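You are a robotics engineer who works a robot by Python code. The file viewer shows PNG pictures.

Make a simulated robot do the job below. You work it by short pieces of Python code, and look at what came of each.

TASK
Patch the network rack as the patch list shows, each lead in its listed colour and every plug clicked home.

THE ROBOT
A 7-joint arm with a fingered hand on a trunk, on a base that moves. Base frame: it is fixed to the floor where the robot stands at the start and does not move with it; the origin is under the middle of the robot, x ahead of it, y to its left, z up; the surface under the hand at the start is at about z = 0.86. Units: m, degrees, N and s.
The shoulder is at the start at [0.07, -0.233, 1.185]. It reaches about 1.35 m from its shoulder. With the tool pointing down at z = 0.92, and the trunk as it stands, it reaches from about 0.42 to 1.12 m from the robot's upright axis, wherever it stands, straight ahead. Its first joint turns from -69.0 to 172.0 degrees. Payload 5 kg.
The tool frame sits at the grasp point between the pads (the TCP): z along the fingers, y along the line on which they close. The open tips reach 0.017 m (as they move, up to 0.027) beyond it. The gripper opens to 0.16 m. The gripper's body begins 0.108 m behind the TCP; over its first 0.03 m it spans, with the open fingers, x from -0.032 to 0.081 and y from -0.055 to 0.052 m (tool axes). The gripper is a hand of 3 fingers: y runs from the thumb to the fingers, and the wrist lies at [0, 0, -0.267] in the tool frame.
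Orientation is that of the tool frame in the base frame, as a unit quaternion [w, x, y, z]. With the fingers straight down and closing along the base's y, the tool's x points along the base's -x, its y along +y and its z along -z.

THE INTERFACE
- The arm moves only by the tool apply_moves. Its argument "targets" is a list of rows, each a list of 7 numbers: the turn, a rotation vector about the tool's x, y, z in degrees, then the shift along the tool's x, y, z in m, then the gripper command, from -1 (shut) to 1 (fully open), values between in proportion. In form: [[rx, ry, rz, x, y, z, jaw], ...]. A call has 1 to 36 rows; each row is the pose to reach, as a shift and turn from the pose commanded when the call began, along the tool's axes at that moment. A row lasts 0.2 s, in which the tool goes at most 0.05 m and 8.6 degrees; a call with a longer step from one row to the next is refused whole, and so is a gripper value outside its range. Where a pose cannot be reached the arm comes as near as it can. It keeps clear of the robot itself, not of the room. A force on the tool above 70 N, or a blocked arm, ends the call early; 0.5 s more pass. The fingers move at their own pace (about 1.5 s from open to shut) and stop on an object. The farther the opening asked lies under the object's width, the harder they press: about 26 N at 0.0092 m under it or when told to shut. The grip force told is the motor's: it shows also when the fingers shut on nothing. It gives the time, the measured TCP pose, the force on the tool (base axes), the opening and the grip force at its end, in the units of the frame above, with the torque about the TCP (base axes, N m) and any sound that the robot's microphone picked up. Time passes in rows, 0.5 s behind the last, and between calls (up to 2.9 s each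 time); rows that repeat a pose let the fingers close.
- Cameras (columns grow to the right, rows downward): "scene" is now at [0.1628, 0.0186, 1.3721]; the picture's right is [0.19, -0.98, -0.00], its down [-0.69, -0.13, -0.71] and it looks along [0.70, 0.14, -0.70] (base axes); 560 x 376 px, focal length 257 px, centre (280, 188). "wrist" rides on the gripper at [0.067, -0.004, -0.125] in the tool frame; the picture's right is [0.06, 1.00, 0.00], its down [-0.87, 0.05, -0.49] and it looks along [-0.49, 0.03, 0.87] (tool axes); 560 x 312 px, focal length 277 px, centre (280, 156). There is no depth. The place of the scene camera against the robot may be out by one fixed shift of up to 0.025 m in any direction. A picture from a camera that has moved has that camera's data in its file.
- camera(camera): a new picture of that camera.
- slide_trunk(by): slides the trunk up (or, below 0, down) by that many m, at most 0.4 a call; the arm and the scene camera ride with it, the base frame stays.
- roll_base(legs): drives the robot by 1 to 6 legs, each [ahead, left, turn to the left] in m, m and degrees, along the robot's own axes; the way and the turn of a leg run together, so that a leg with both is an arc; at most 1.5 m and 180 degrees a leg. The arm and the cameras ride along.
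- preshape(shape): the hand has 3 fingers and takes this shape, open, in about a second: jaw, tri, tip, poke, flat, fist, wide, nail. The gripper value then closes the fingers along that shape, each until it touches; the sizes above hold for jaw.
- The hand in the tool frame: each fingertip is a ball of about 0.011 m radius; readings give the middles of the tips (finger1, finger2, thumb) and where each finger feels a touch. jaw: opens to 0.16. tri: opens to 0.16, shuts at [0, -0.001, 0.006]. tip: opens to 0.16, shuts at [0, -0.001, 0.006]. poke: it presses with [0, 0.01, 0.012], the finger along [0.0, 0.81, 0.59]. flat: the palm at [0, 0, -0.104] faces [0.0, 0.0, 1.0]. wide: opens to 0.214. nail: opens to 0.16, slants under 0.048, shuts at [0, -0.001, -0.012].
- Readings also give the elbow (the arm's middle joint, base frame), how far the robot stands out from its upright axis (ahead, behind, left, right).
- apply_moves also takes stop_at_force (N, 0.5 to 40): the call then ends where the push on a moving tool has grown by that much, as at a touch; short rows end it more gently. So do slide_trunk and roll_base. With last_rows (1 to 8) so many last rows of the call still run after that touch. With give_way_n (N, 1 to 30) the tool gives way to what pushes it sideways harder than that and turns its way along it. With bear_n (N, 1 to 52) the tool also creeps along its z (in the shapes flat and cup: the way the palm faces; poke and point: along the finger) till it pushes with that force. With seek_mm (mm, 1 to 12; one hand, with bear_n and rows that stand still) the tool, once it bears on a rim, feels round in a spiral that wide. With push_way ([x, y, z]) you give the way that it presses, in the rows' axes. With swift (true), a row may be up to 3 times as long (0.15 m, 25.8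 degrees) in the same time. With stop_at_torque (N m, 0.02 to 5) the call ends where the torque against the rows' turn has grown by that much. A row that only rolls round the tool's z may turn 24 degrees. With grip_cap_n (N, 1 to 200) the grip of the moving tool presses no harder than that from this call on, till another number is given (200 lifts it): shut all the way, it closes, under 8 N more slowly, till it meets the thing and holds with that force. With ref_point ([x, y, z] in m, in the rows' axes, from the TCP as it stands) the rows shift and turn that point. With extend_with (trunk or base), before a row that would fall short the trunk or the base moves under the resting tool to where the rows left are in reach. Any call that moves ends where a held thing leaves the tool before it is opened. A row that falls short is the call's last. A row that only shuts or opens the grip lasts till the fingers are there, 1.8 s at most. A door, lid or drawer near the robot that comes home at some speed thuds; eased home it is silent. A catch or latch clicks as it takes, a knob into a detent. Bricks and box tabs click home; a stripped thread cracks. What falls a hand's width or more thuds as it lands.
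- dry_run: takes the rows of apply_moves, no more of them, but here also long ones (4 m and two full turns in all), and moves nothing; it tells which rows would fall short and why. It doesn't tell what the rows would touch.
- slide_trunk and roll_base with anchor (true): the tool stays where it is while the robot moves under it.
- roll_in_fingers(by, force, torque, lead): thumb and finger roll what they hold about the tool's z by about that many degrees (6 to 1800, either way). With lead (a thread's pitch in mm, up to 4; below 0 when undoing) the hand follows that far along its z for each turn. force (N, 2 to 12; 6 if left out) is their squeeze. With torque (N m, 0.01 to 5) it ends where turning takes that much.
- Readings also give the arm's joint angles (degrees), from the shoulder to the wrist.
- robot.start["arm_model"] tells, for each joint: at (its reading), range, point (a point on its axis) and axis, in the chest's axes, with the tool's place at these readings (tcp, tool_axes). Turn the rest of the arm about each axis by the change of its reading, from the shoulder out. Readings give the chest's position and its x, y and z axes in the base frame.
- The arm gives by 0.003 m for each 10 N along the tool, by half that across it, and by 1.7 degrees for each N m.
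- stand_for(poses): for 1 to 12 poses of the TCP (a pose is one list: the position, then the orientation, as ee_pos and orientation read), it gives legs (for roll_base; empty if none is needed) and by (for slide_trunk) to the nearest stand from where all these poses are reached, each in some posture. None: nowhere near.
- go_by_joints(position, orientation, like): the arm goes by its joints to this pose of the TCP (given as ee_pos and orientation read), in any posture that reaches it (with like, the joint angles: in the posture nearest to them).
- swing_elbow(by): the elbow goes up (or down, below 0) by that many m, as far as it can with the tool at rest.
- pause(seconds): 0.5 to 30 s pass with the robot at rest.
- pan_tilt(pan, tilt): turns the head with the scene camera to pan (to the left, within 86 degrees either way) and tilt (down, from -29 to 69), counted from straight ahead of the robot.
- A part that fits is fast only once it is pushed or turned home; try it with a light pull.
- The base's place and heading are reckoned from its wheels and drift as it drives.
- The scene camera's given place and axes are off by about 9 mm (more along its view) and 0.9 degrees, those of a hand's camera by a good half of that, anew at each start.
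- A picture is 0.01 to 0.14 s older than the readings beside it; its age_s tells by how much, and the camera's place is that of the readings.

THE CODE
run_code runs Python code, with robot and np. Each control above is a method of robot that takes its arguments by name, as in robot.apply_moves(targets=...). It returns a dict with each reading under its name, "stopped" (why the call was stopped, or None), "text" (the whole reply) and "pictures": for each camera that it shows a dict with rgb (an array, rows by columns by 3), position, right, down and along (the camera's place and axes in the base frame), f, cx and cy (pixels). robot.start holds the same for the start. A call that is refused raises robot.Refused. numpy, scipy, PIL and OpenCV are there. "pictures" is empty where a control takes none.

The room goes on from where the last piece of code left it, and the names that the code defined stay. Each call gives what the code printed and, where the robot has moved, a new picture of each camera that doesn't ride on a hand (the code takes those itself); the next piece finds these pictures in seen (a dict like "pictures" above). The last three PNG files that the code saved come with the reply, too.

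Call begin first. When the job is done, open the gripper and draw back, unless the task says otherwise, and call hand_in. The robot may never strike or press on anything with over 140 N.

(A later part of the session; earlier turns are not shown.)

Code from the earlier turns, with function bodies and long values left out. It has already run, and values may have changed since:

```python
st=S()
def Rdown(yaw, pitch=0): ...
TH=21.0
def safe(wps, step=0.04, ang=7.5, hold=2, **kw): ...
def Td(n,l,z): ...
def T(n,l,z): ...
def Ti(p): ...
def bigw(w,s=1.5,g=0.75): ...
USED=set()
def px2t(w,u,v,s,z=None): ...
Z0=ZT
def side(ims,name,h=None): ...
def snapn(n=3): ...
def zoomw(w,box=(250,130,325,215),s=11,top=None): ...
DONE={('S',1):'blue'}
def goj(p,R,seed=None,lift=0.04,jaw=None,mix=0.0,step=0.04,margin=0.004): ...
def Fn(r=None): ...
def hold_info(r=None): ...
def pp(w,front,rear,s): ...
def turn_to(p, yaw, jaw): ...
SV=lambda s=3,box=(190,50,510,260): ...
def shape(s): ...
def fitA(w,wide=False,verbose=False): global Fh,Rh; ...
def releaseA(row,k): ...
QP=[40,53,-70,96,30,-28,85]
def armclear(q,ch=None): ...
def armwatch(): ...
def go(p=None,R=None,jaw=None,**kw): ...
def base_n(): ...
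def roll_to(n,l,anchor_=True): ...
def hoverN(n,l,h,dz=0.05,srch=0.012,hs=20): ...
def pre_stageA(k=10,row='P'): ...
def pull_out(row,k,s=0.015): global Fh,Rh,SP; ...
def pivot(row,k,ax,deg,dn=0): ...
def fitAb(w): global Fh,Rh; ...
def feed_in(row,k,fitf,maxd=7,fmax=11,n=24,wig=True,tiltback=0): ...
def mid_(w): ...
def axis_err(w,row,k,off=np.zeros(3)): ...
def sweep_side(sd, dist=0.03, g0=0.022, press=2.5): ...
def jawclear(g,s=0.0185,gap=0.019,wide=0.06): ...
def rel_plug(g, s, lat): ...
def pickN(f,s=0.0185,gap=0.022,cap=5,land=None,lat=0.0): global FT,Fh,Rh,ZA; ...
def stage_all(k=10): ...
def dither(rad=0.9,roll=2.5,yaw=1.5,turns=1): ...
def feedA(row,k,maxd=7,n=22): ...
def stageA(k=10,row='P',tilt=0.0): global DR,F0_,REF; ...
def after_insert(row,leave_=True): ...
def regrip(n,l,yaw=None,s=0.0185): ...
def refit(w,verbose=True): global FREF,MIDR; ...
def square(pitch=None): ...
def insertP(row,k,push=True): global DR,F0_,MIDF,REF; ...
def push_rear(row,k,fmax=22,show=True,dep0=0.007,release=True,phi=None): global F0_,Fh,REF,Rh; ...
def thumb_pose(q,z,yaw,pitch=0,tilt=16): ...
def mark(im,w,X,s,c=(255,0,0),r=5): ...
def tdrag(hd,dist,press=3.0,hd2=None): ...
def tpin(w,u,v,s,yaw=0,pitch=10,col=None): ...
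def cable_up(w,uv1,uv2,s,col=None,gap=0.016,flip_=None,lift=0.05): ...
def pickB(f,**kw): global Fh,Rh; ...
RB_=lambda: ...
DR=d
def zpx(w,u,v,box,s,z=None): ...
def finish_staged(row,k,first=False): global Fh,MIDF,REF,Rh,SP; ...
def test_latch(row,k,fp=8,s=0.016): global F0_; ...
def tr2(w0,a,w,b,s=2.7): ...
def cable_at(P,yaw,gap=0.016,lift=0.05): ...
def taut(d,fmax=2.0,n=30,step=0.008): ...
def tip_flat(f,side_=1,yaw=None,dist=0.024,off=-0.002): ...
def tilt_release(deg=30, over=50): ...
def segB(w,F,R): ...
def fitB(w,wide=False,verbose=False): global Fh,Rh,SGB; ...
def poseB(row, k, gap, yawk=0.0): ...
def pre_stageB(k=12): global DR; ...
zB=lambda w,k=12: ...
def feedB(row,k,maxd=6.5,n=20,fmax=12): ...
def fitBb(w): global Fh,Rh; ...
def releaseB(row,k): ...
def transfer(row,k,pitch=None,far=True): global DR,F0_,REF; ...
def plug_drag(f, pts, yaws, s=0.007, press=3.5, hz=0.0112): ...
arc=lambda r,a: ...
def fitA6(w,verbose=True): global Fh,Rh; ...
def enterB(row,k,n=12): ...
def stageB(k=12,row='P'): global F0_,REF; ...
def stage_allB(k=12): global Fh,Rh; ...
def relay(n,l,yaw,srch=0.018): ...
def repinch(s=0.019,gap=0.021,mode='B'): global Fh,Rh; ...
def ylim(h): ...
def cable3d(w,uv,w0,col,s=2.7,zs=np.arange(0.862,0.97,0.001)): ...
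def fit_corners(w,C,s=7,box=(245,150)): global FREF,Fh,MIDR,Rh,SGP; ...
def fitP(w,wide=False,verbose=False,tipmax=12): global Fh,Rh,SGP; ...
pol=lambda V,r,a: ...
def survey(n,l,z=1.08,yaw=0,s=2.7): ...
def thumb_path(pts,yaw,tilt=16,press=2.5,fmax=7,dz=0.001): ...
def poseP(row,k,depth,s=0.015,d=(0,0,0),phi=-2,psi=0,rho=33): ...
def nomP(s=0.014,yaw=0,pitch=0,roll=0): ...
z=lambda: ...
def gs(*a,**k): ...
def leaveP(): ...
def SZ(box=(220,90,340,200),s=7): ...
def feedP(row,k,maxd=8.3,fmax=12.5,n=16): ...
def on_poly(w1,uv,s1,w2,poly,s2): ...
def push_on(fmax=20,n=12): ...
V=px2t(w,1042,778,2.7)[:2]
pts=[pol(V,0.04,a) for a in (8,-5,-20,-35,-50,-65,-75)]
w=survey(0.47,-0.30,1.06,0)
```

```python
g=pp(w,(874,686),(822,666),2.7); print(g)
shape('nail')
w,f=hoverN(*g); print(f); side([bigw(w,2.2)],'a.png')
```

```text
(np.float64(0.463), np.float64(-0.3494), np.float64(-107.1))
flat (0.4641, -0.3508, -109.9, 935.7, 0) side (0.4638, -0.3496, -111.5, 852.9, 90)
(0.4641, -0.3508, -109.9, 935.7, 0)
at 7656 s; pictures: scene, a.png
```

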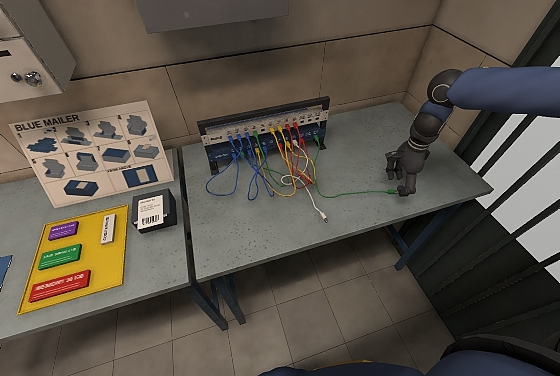

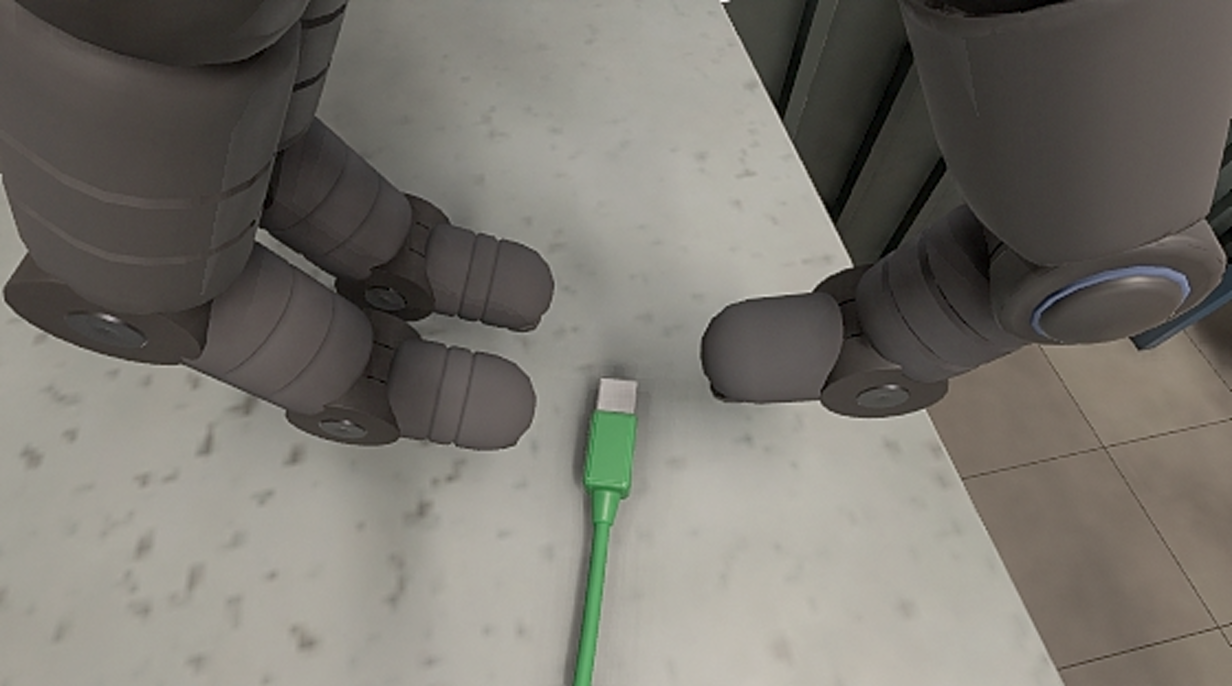

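```python
w=pickN((*f[:4],0),s=0.0195); go(jaw=-1,hold=2,grip_cap_n=10); hold_info(); print(Ti(st.p), st.r['joint angles'])
```

```text
corr [ 1.  -0.1  0. ] (0.4644, -0.3501, -109.6, 1076.9, 0)
down z 0.8586 [-1.1 -0.5  6.2] gap 0.0223 F 0.0 [ 20.9  21.5 -22.9] [[15.0, 19.0, -2.0], [-16.0, 20.0, -2.0], [-0.0, -23.0, -2.0]]
gap 0.0075 F 4.8 [ 12.6  14.4 -18.1] [[13.0, 6.0, -7.0], [-14.0, 8.0, -9.0], [-1.0, -7.0, -12.0]]
gap 0.0074 F 5.3 [ 12.6  14.  -18.1] [[12.0, 4.0, -9.0], [-14.0, 5.0, -12.0], [-1.0, -7.0, -12.0]]
top fit 9.66 [-19.4  -1.7  -6.4] [-4.5 -1.1 -0.8]
gap 0.0061 F 9.8 [ 12.6  14.  -18.1] [[12.0, 4.0, -8.0], [-14.0, 6.0, -12.0], [-2.0, -7.0, -13.0]]
[ 0.4726 -0.3332  0.8831] [79.2, 73.9, -103.3, 103.2, -67.5, -8.6, 135.9]
at 7670 s; pictures: scene, a.png
```

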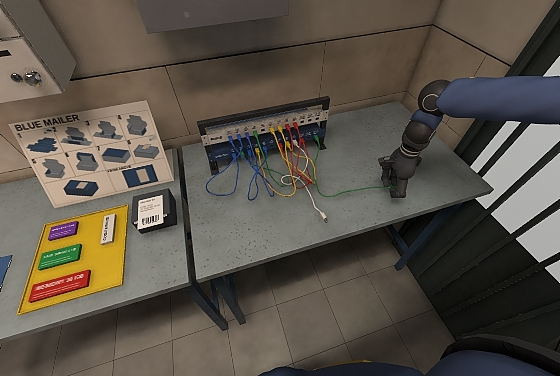

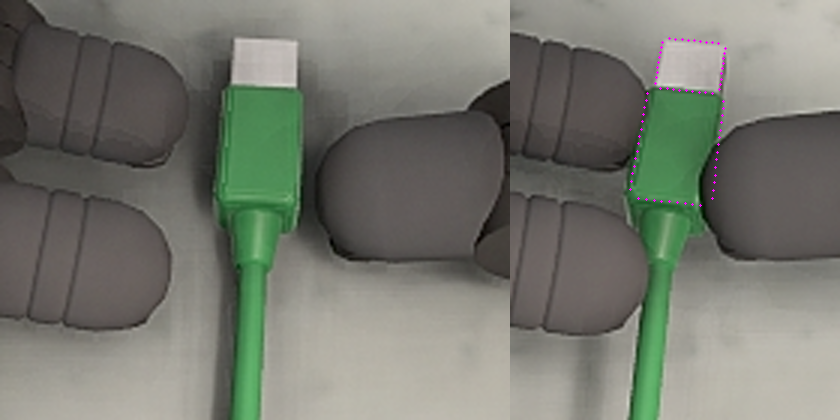

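```python
gs(st.p+[0,0,0.06],f=3)
r=safe(turn_to(T(0.56,-0.25,0.98),0,-1),step=0.02,stop_at_force=3); hold_info(); print(Fn().round(1))
w=snapn(2); fitA(w,True,True); side([bigw(w,1.7),SV(3.0)],'a.png')
```

```text
gap 0.0061 F 9.8 [ 12.6  14.  -18.1] [[12.0, 4.0, -9.0], [-14.0, 6.0, -12.0], [-1.0, -7.0, -10.0]]
[ 0.1 -0.1 -0.3]
top fit 11.40 [-19.2  -1.6  -6.6] [-6.5 -0.9 -0.6]
at 7681 s; pictures: scene, a.png
```

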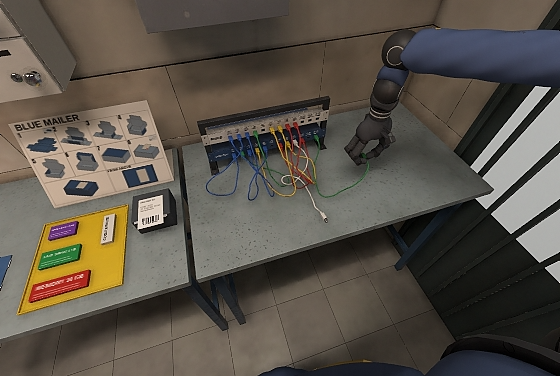

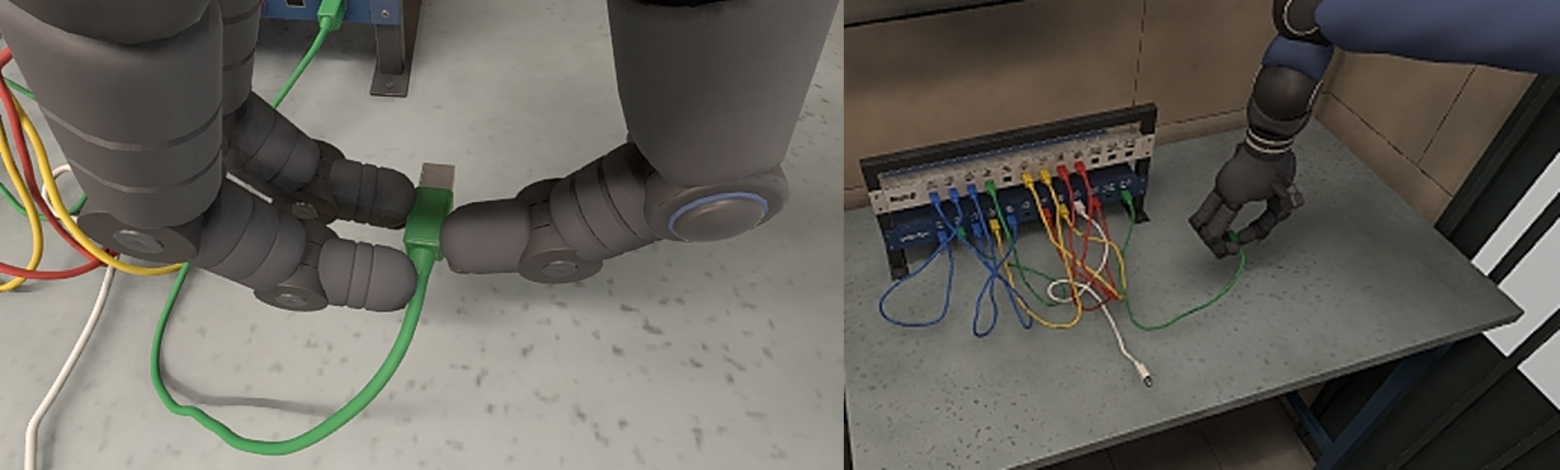

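```python
safe([(T(0.60,-0.19,1.02),Rdown(TH),-1)],step=0.02,stop_at_force=3)
w=pre_stageA(11); print(DR*1000, Fn().round(1)); side([bigw(w,1.7),SV(3.0)],'a.png')
```

```text
anchor [ 3.2 -3.9  0.4] [ 1.2 69.5]
top fit 8.49 [-19.6  -1.3  -6.6] [-6.2 -0.2 -1. ]
[ 1.     -1.      0.3855] [-0.1 -0.  -0.4]
at 7693 s; pictures: scene, a.png
```

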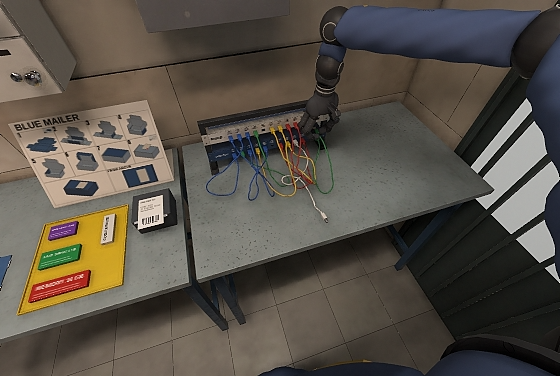

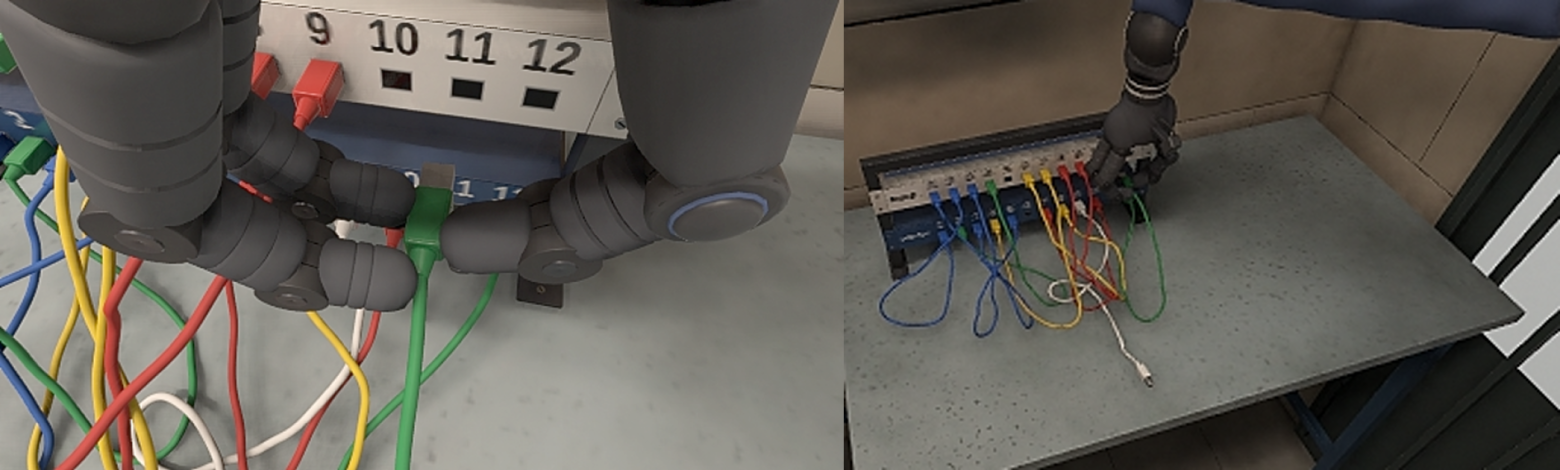

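```python
w,dep,res=stageA(11); print(dep,res,Fn().round(1)); w=snapn(2); side([zoomw(w,(215,70,345,170),7),SV(3.0)],'a.png')
```

```text
approach [16.0, -0.7, 1.8] [0.6, 0.6, -0.0] [1.1, 0.3, -0.4] [-0.   0.3  0.4]
0.6(0.4,-0.2)F[0.0, -0.2, 0.0] 1.1(-0.3,-0.5)F[0.0, -0.4, -0.3] 2.4(-0.0,-0.6)F[-2.8, -0.3, -0.5] 3.0(0.2,-0.6)F[-4.8, -0.3, -0.0] 3.9(-0.5,-0.3)F[-5.9, -0.4, -0.4] d 5.7(-0.5,-0.7)F[-4.3, 0.0, -0.6] 6.2(-0.7,-0.7)F[-6.7, -1.1, 0.2] 7.0(-0.6,-1.0)F[-7.8, 0.3, 0.6] deep
gap 0.0062 F 9.9 [ 11.   13.9 -16.9] [[12.0, 4.0, -9.0], [-15.0, 6.0, -12.0], [-0.0, -8.0, -13.0]]
7.0357995719913395 deep [-7.8  0.3  0.5]
at 7711 s; pictures: scene, a.png
```

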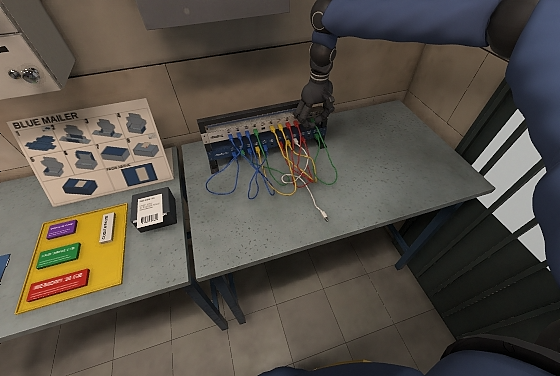

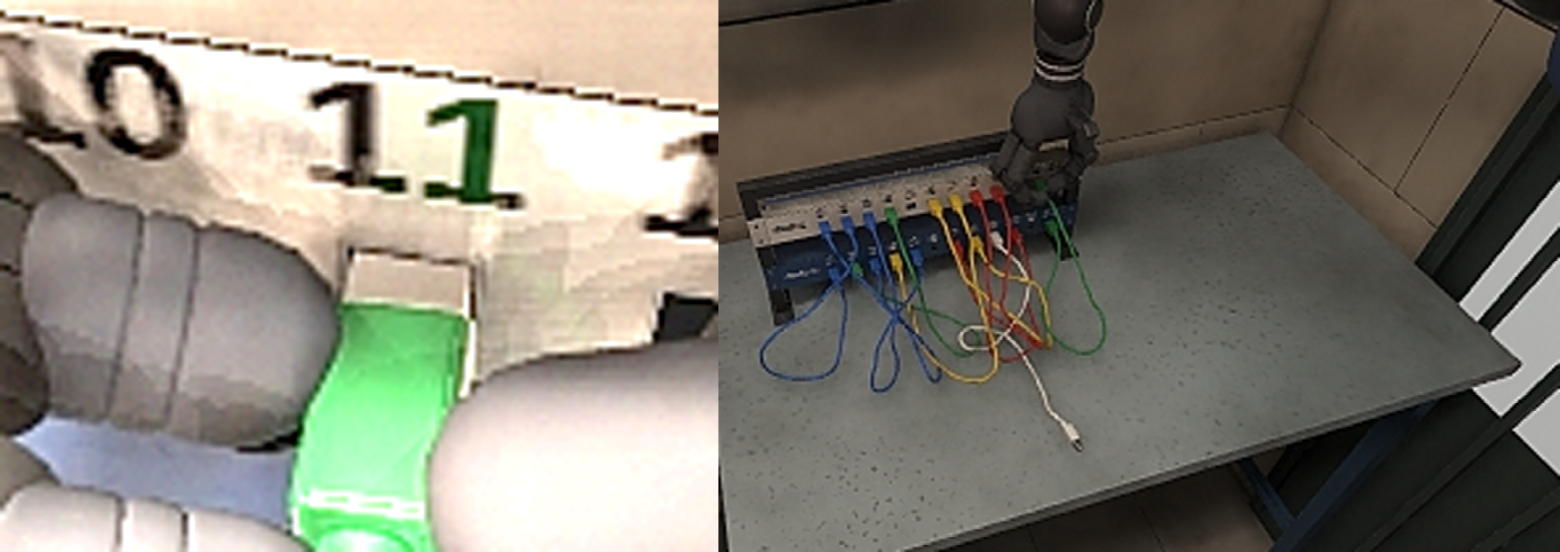

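```python
w=releaseA('P',11); w2=snapn(2); side([zoomw(w,(215,90,345,230),4),bigw(w2,1.7)],'a.png'); print(Ti(st.p),Ti(st.r['elbow']).round(2),base_n())
```

```text
[ 0.6535 -0.1376  1.0968] [ 0.3  -0.39  1.55] -0.12094643154836703
at 7722 s; pictures: scene, a.png
```

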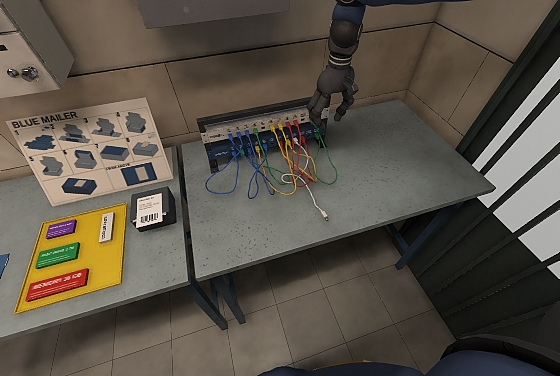

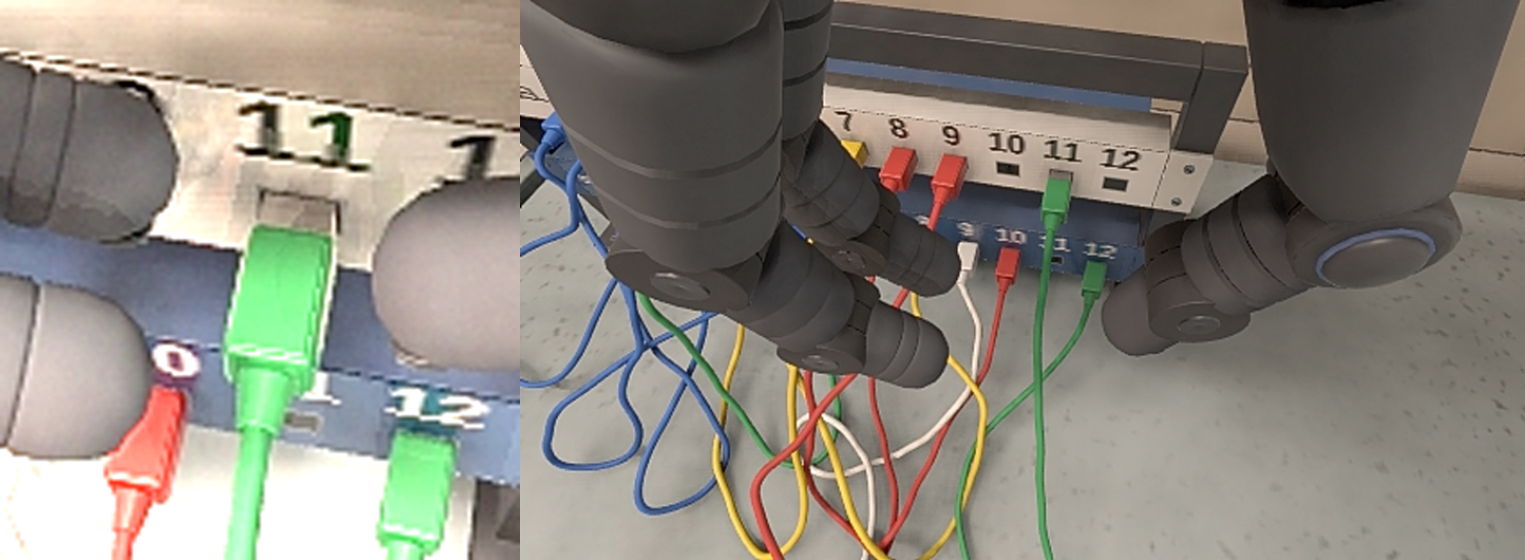

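```python
p,R=poseP('P',11,0.006,0.015)
goj(p+Td(-0.07,0.03,0.02),R,QP,lift=0.02); print(Ti(st.p),Ti(st.r['elbow']).round(2),'%.3f'%armclear(st.r['joint angles']))
w=snapn(2); side([bigw(w,1.7),SV(3.0)],'a.png')
```

```text
[ 0.6856 -0.1128  1.0287] [ 0.16 -0.44  1.24] 0.063
at 7731 s; pictures: scene, a.png
```

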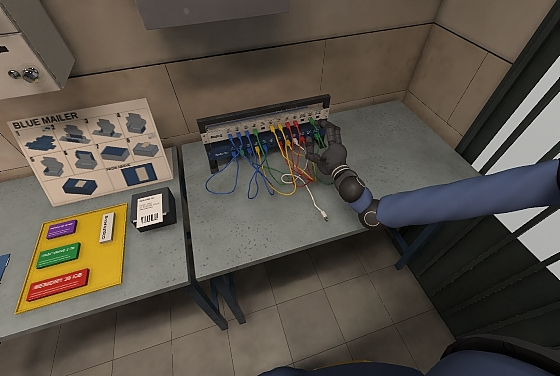

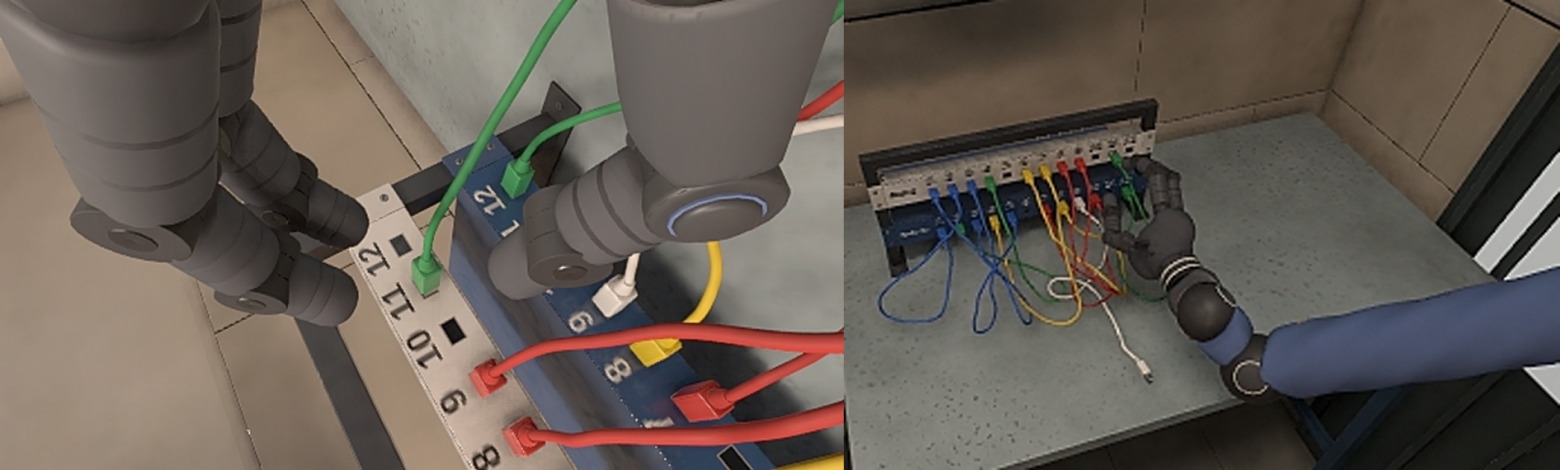

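```python
ok=finish_staged('P',11,first=False); print(ok, Fn().round(1))
```

```text
rack [ 0.5 -0.7  2.5] [ 1.4 20.8] plug 10.5 [-0.3 -0.   0.2 -0.6  3.4 -0.9]
rack [ 1.2 -0.9  2. ] [ 1.3 25. ] plug 9.0 [ 1.6  0.7  0.3  1.6  4.4 -0. ]
corr [ 4.5 -1.1  1.3] depth 6.8
rack [ 2.  -1.7  2.9] [ 1.2 27.2] plug 9.3 [ 1.   0.6  0.3  2.4  6.9 -3.2]
corr [ 1.2 -0.  -1.1] depth 7.9
gap 0.0043 F 11.2 [ 11.5   4.5 -14. ] [[11.0, 5.0, 6.0], None, [5.0, -6.0, 5.0]]
pinch fit 0.67 [15.1 -0.6  0.4] [ 4.3 -4.  -3.9]
3.0(2.9,-2.2)F[3.4, 1.5, -0.7] 4.0(2.9,-2.2)F[-0.1, 1.1, -1.7] 10.9(1.9,-2.0)F[-2.8, 0.2, -0.1] 11.6(1.3,-1.7)F[-4.6, -1.4, 0.1] 13.5(0.6,-1.2)F[-7.6, -1.6, 0.0] deep
gap 0.0027 F 22.3 [ 11.8   0.6 -11.8] [[11.0, 6.0, 6.0], None, [3.0, -5.0, 4.0]]
rack [ 1.3 -1.4  2.6] [ 1.3 22.9] plug 10.2 [-0.4 -0.3  0.4  1.7  4.3 -0.1]
gap 0.0 F 5.1 [10.4  6.4 -9. ] [[12.0, 5.0, 11.0], None, [3.0, -2.0, 10.0]]
36.2(-0.4,-0.5)[-4, 1, 0] 35.5(0.3,0.1)[-7, 1, 1] 34.3(-0.0,0.0)[-10, 1, 1] 32.7(0.4,0.3)[-11, 3, 1] 32.6(-0.4,-0.3)[-13, 2, 1] 32.7(-0.6,-0.1)[-14, 1, 0] 30.8(-1.1,0.2)[-13, 2, 1] 30.5(-0.7,-0.4)[-15, 2, 0]['heard: snap'] 29.9(-0.5,0.3)[-18, 3, 1] 29.5(-0.8,0.4)[-21, 3, 0] snapped True
gap 0.0 F 5.2 [10.4  6.4 -9. ] [[12.0, 5.0, 11.0], None, [4.0, -4.0, 9.0]]
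True [-0.4  0.6 -0.7]
at 7768 s; pictures: scene, b.png, a.png
```

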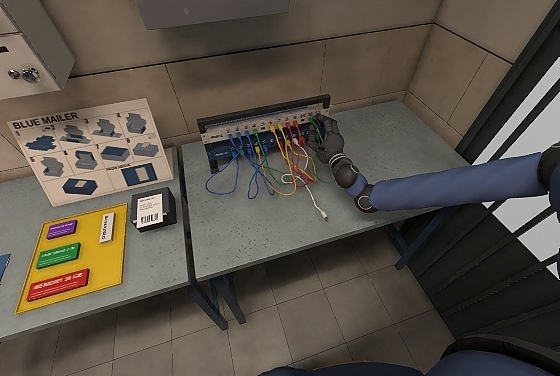

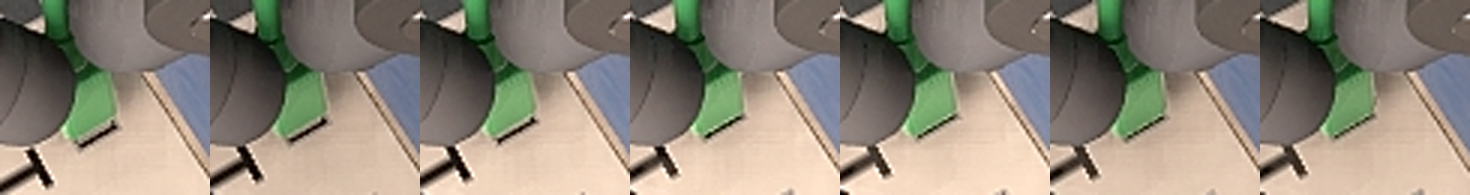

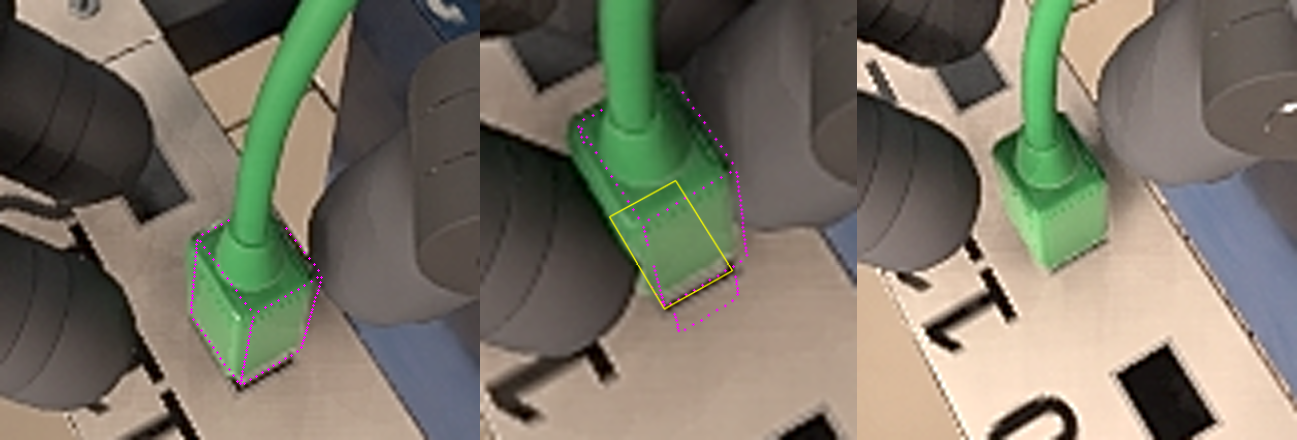

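```python
print(USED,DONE)
after_insert('P'); COL='white'
w=survey(0.48,-0.08,1.12,0)
```

```text
{('S', 1), ('S', 4), ('S', 7), ('S', 10), ('P', 1), ('P', 4), ('P', 7), ('S', 3), ('S', 9), ('S', 12), ('P', 6), ('P', 3), ('P', 9), ('S', 2), ('S', 8), ('S', 5), ('P', 2), ('P', 8), ('P', 11)} {('S', 1): 'blue', ('S', 7): 'red', ('S', 2): 'green', ('S', 3): 'blue', ('S', 4): 'yellow', ('S', 5): 'blue', ('P', 1): 'blue', ('P', 2): 'blue', ('P', 3): 'blue', ('P', 4): 'green', ('S', 12): 'green', ('S', 9): 'white', ('S', 10): 'red', ('P', 6): 'yellow', ('S', 8): 'yellow', ('P', 7): 'yellow', ('P', 8): 'red', ('P', 9): 'red', ('P', 11): 'green'}
elbow [ 0.24 -0.42  1.58]
at 7801 s; pictures: scene, a.png
```

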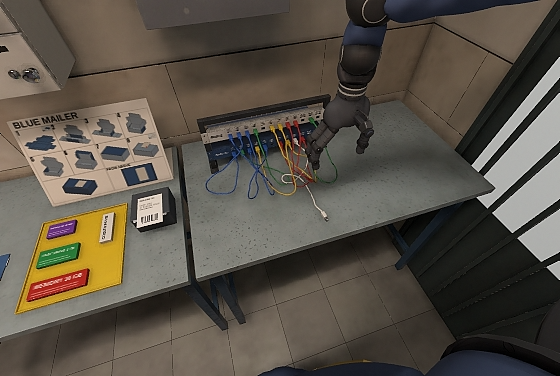

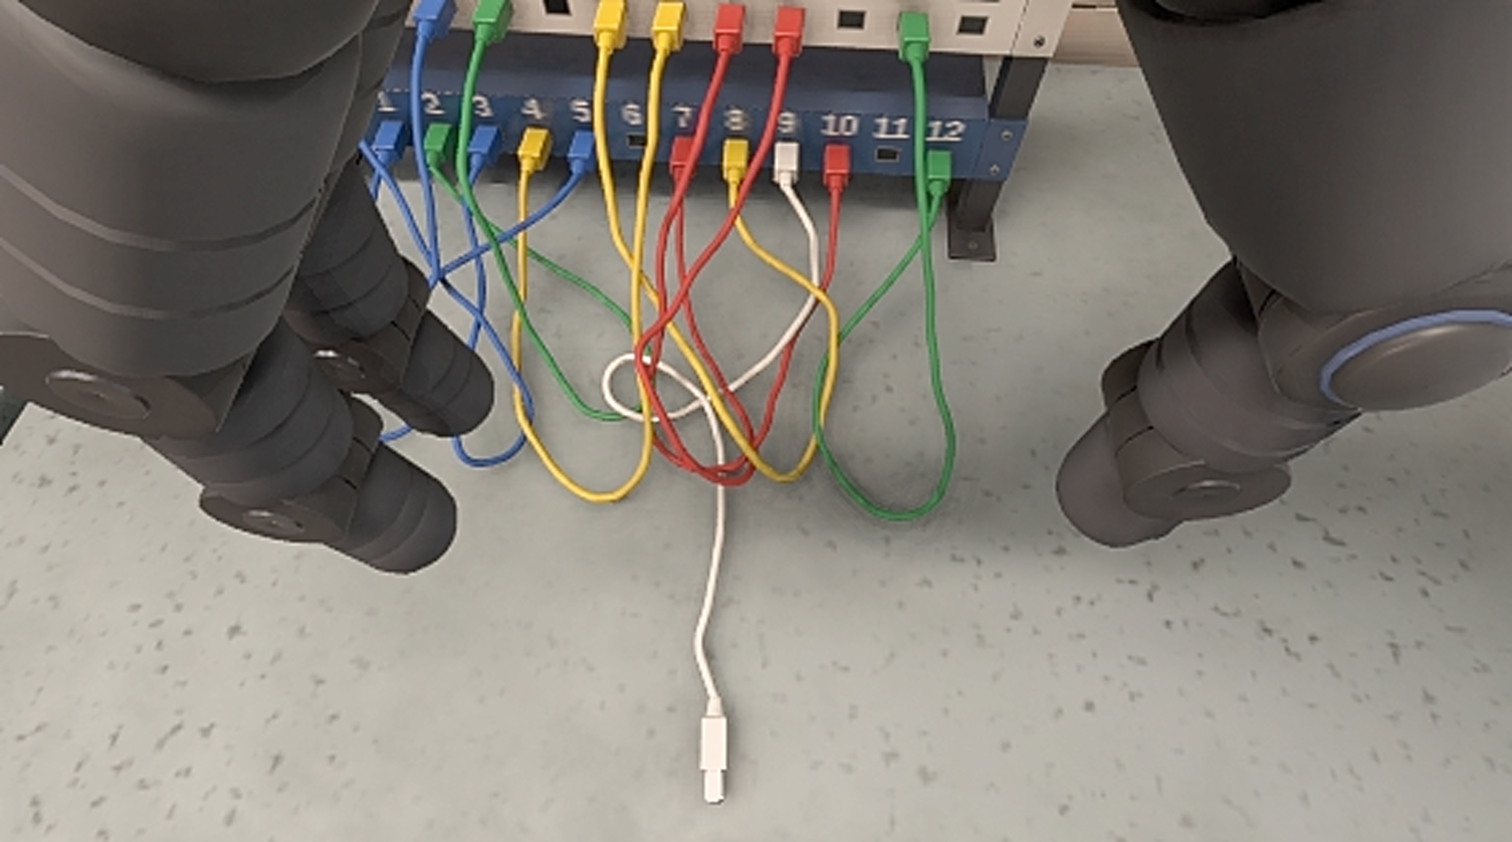

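```python
gW=pp(w,(713,770),(713,716),2.7); print(gW)
w1=survey(0.56,0.0,1.075,0)
side([zoomw(w1,(210,130,350,260),7)],'b.png')
```

```text
(np.float64(0.4403), np.float64(-0.0567), np.float64(-175.0))
elbow [ 0.34 -0.34  1.57]
at 7807 s; pictures: scene, a.png, b.png
```

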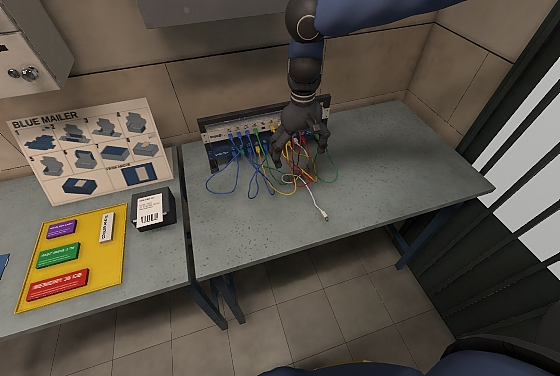

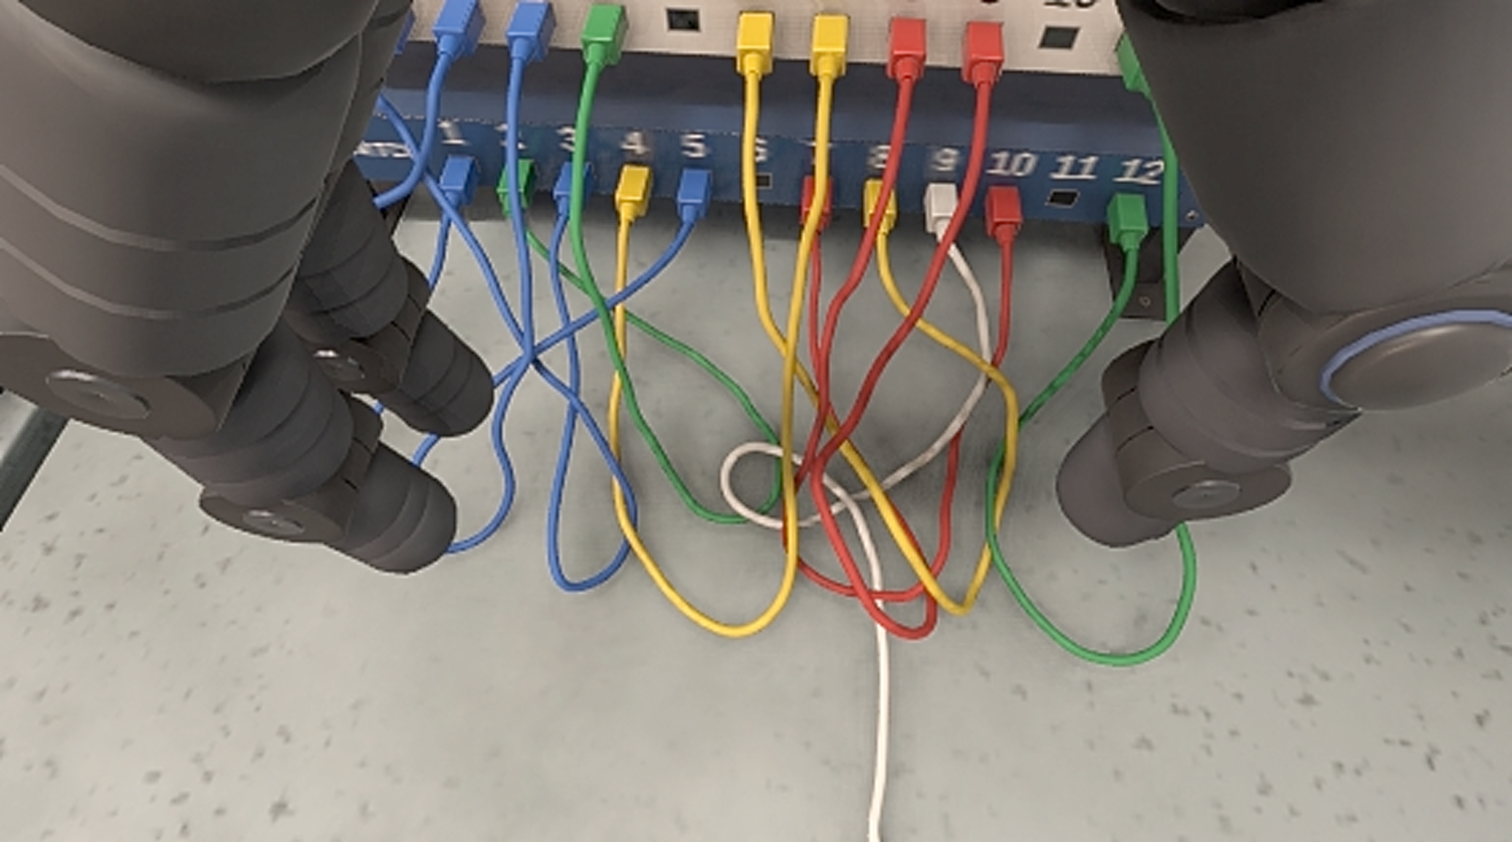

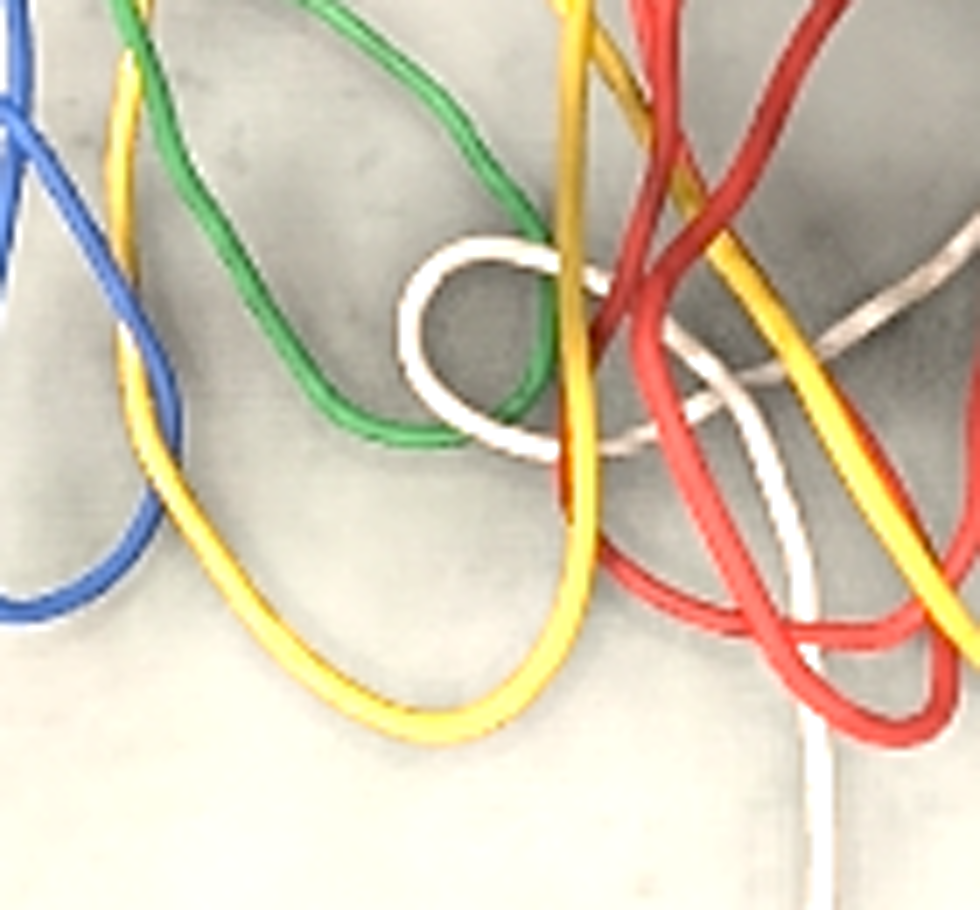

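```python
gs(T(0.47,-0.05,1.08),f=3)
w,f=hoverN(gW[0],gW[1],185.0); print(f, st.r['joint angles'], Ti(st.r['elbow']).round(2)); side([bigw(w,2.2)],'a.png')
```

```text
flat (0.4394, -0.0589, 183.8, 1060.5, 0) side (0.4405, -0.0589, 183.9, 963.9, 90)
(0.4394, -0.0589, 183.8, 1060.5, 0) [98.2, 52.3, -126.2, 122.9, -62.0, -11.5, -120.6] [ 0.3  -0.4   1.48]
at 7821 s; pictures: scene, a.png
```

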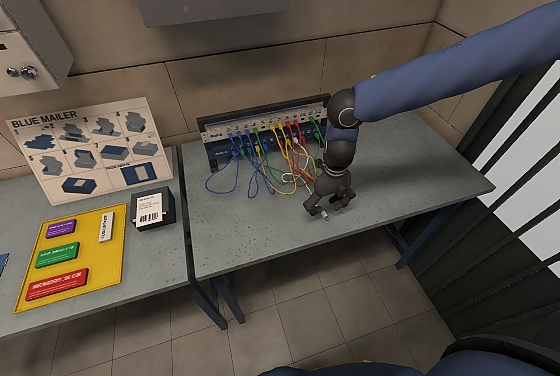

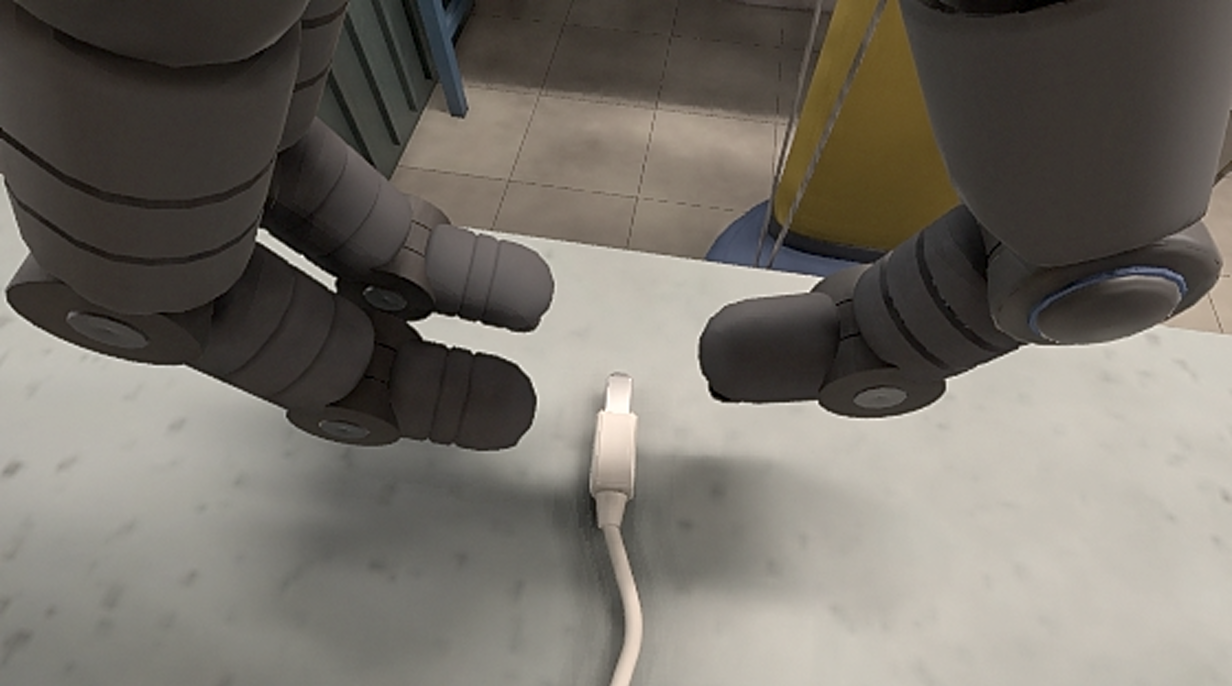

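```python
print(px2t(w,620,413,2.2,Z0+0.0148),px2t(w,612,492,2.2,Z0+0.0148))
w=pickB((0.4405,-0.0589,183.9,963.9,90),s=0.019); go(jaw=-1,hold=2,grip_cap_n=8); hold_info(); print(Ti(st.p))
```

```text
[ 0.441  -0.0583  0.8748] [ 0.4644 -0.0572  0.8748]
corr [-0.4 -1.1  0. ] (0.4402, -0.0604, 186.6, 552.3, 90)
down z 0.8587 [-0.2 -0.6  2.8] gap 0.0221 F 0.0 [ 21.1  21.8 -22.9] [[17.0, 19.0, -3.0], [-14.0, 20.0, -2.0], [0.0, -23.0, -2.0]]
gap 0.0067 F 5.1 [ 13.5  13.1 -16.1] [[14.0, 8.0, -7.0], [-16.0, 8.0, -7.0], [-1.0, -6.0, -13.0]]
gap 0.0062 F 5.5 [ 13.5  13.5 -16.1] [[13.0, 4.0, -11.0], [-14.0, 5.0, -12.0], [-1.0, -6.0, -13.0]]
side fit 11.78 [-17.9  -0.8  -7.5] [ 1.5 -4.4 -0.5]
gap 0.0058 F 8.2 [ 12.1  13.8 -16.1] [[13.0, 3.0, -10.0], [-13.0, 5.0, -12.0], [-1.0, -7.0, -12.0]]
[ 0.4579 -0.0574  0.8822]
at 7835 s; pictures: scene, a.png
```

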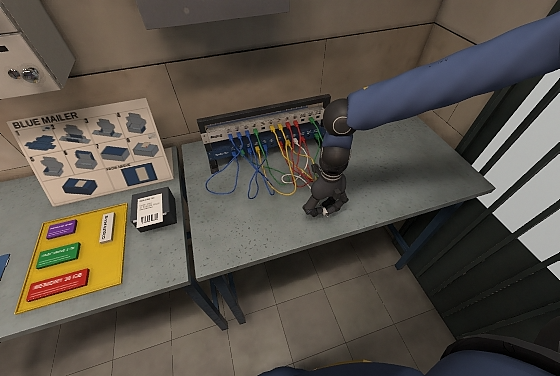

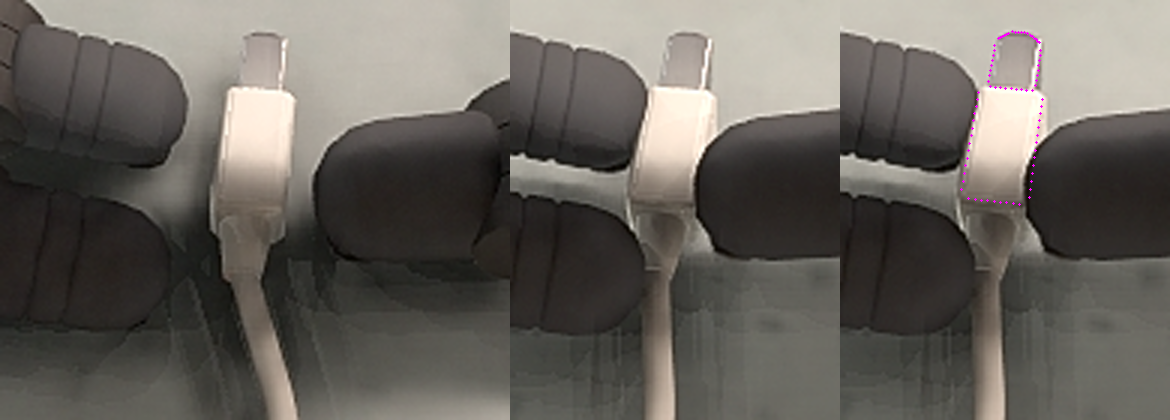

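```python
r=go(T(0.39,-0.065,0.90),step=0.01,hold=2,stop_at_force=2); print(r['stopped'],Fn().round(1),Ti(st.p)); hold_info()
w=snapn(2); fitB(w,True,True); side([bigw(w,1.4),SZ((240,110,370,240),5)],'a.png')
```

```text
None [0.2 0.1 0.2] [ 0.39  -0.065  0.9  ]
gap 0.0058 F 7.8 [ 12.1  13.8 -16.1] [[12.0, 5.0, -10.0], [-14.0, 5.0, -13.0], [-2.0, -6.0, -12.0]]
side fit 13.28 [-17.7  -1.8  -7.8] [ 1.5 -5.3 -8.8]
at 7838 s; pictures: scene, a.png
```

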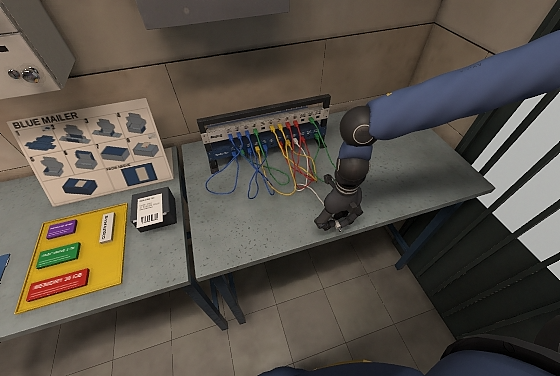

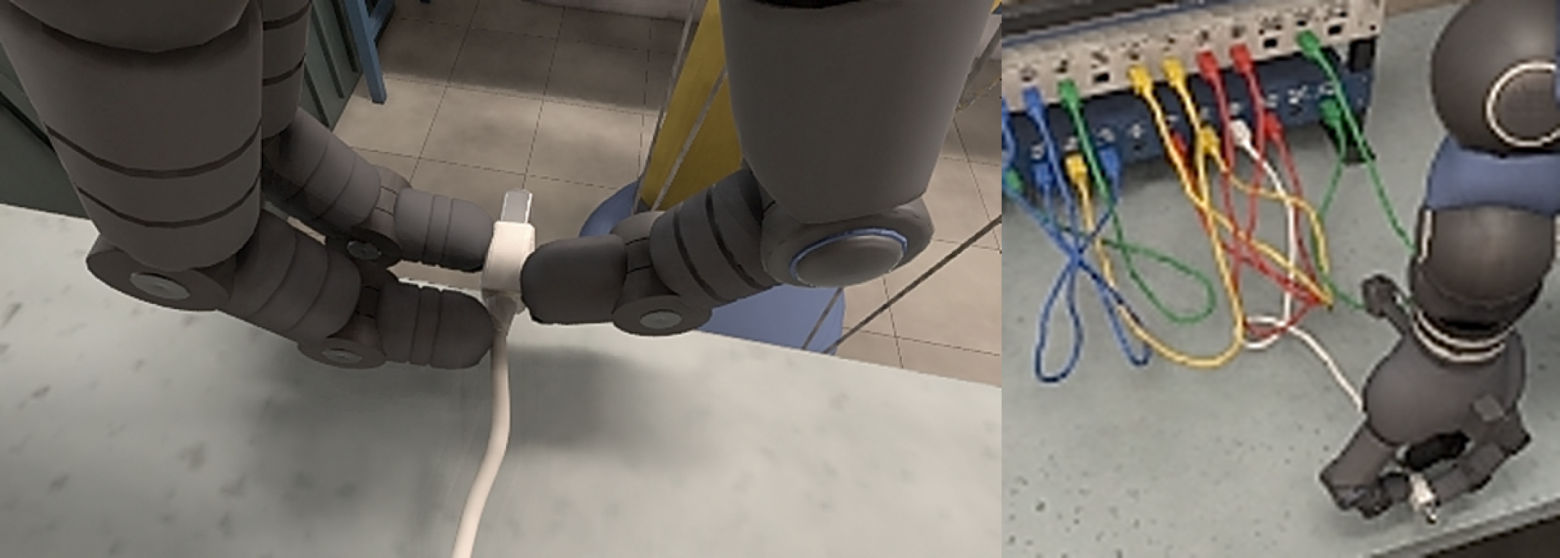

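```python
gs(T(0.43,-0.085,0.96),step=0.015,f=2.5)
r=safe(turn_to(T(0.48,-0.12,1.0),90,-1),step=0.02,stop_at_force=2.5); print(r['stopped'],Fn().round(1))
w=snapn(2); fitB(w,True,True); a=bigw(w,1.4)
if not r['stopped']:
    r=safe(turn_to(T(0.53,-0.14,1.01),0,-1),step=0.02,stop_at_force=2.5); print(r['stopped'],Fn().round(1))
hold_info(); w=snapn(2); fitB(w,True,True); side([a,bigw(w,1.4)],'b.png'); side([SZ((240,100,370,230),6)],'a.png')
```

```text
None [ 0.1  0.  -0.6]
side fit 14.18 [-17.6  -1.   -7.5] [ 1.9 -4.2 -6.5]
None [-0.   0.  -0.3]
gap 0.0059 F 7.8 [ 12.1  13.8 -16.1] [[13.0, 4.0, -9.0], [-14.0, 5.0, -12.0], [-2.0, -6.0, -11.0]]
side fit 13.67 [-17.3  -1.1  -8.7] [-1.1 -7.  -0.5]
at 7851 s; pictures: scene, b.png, a.png
```

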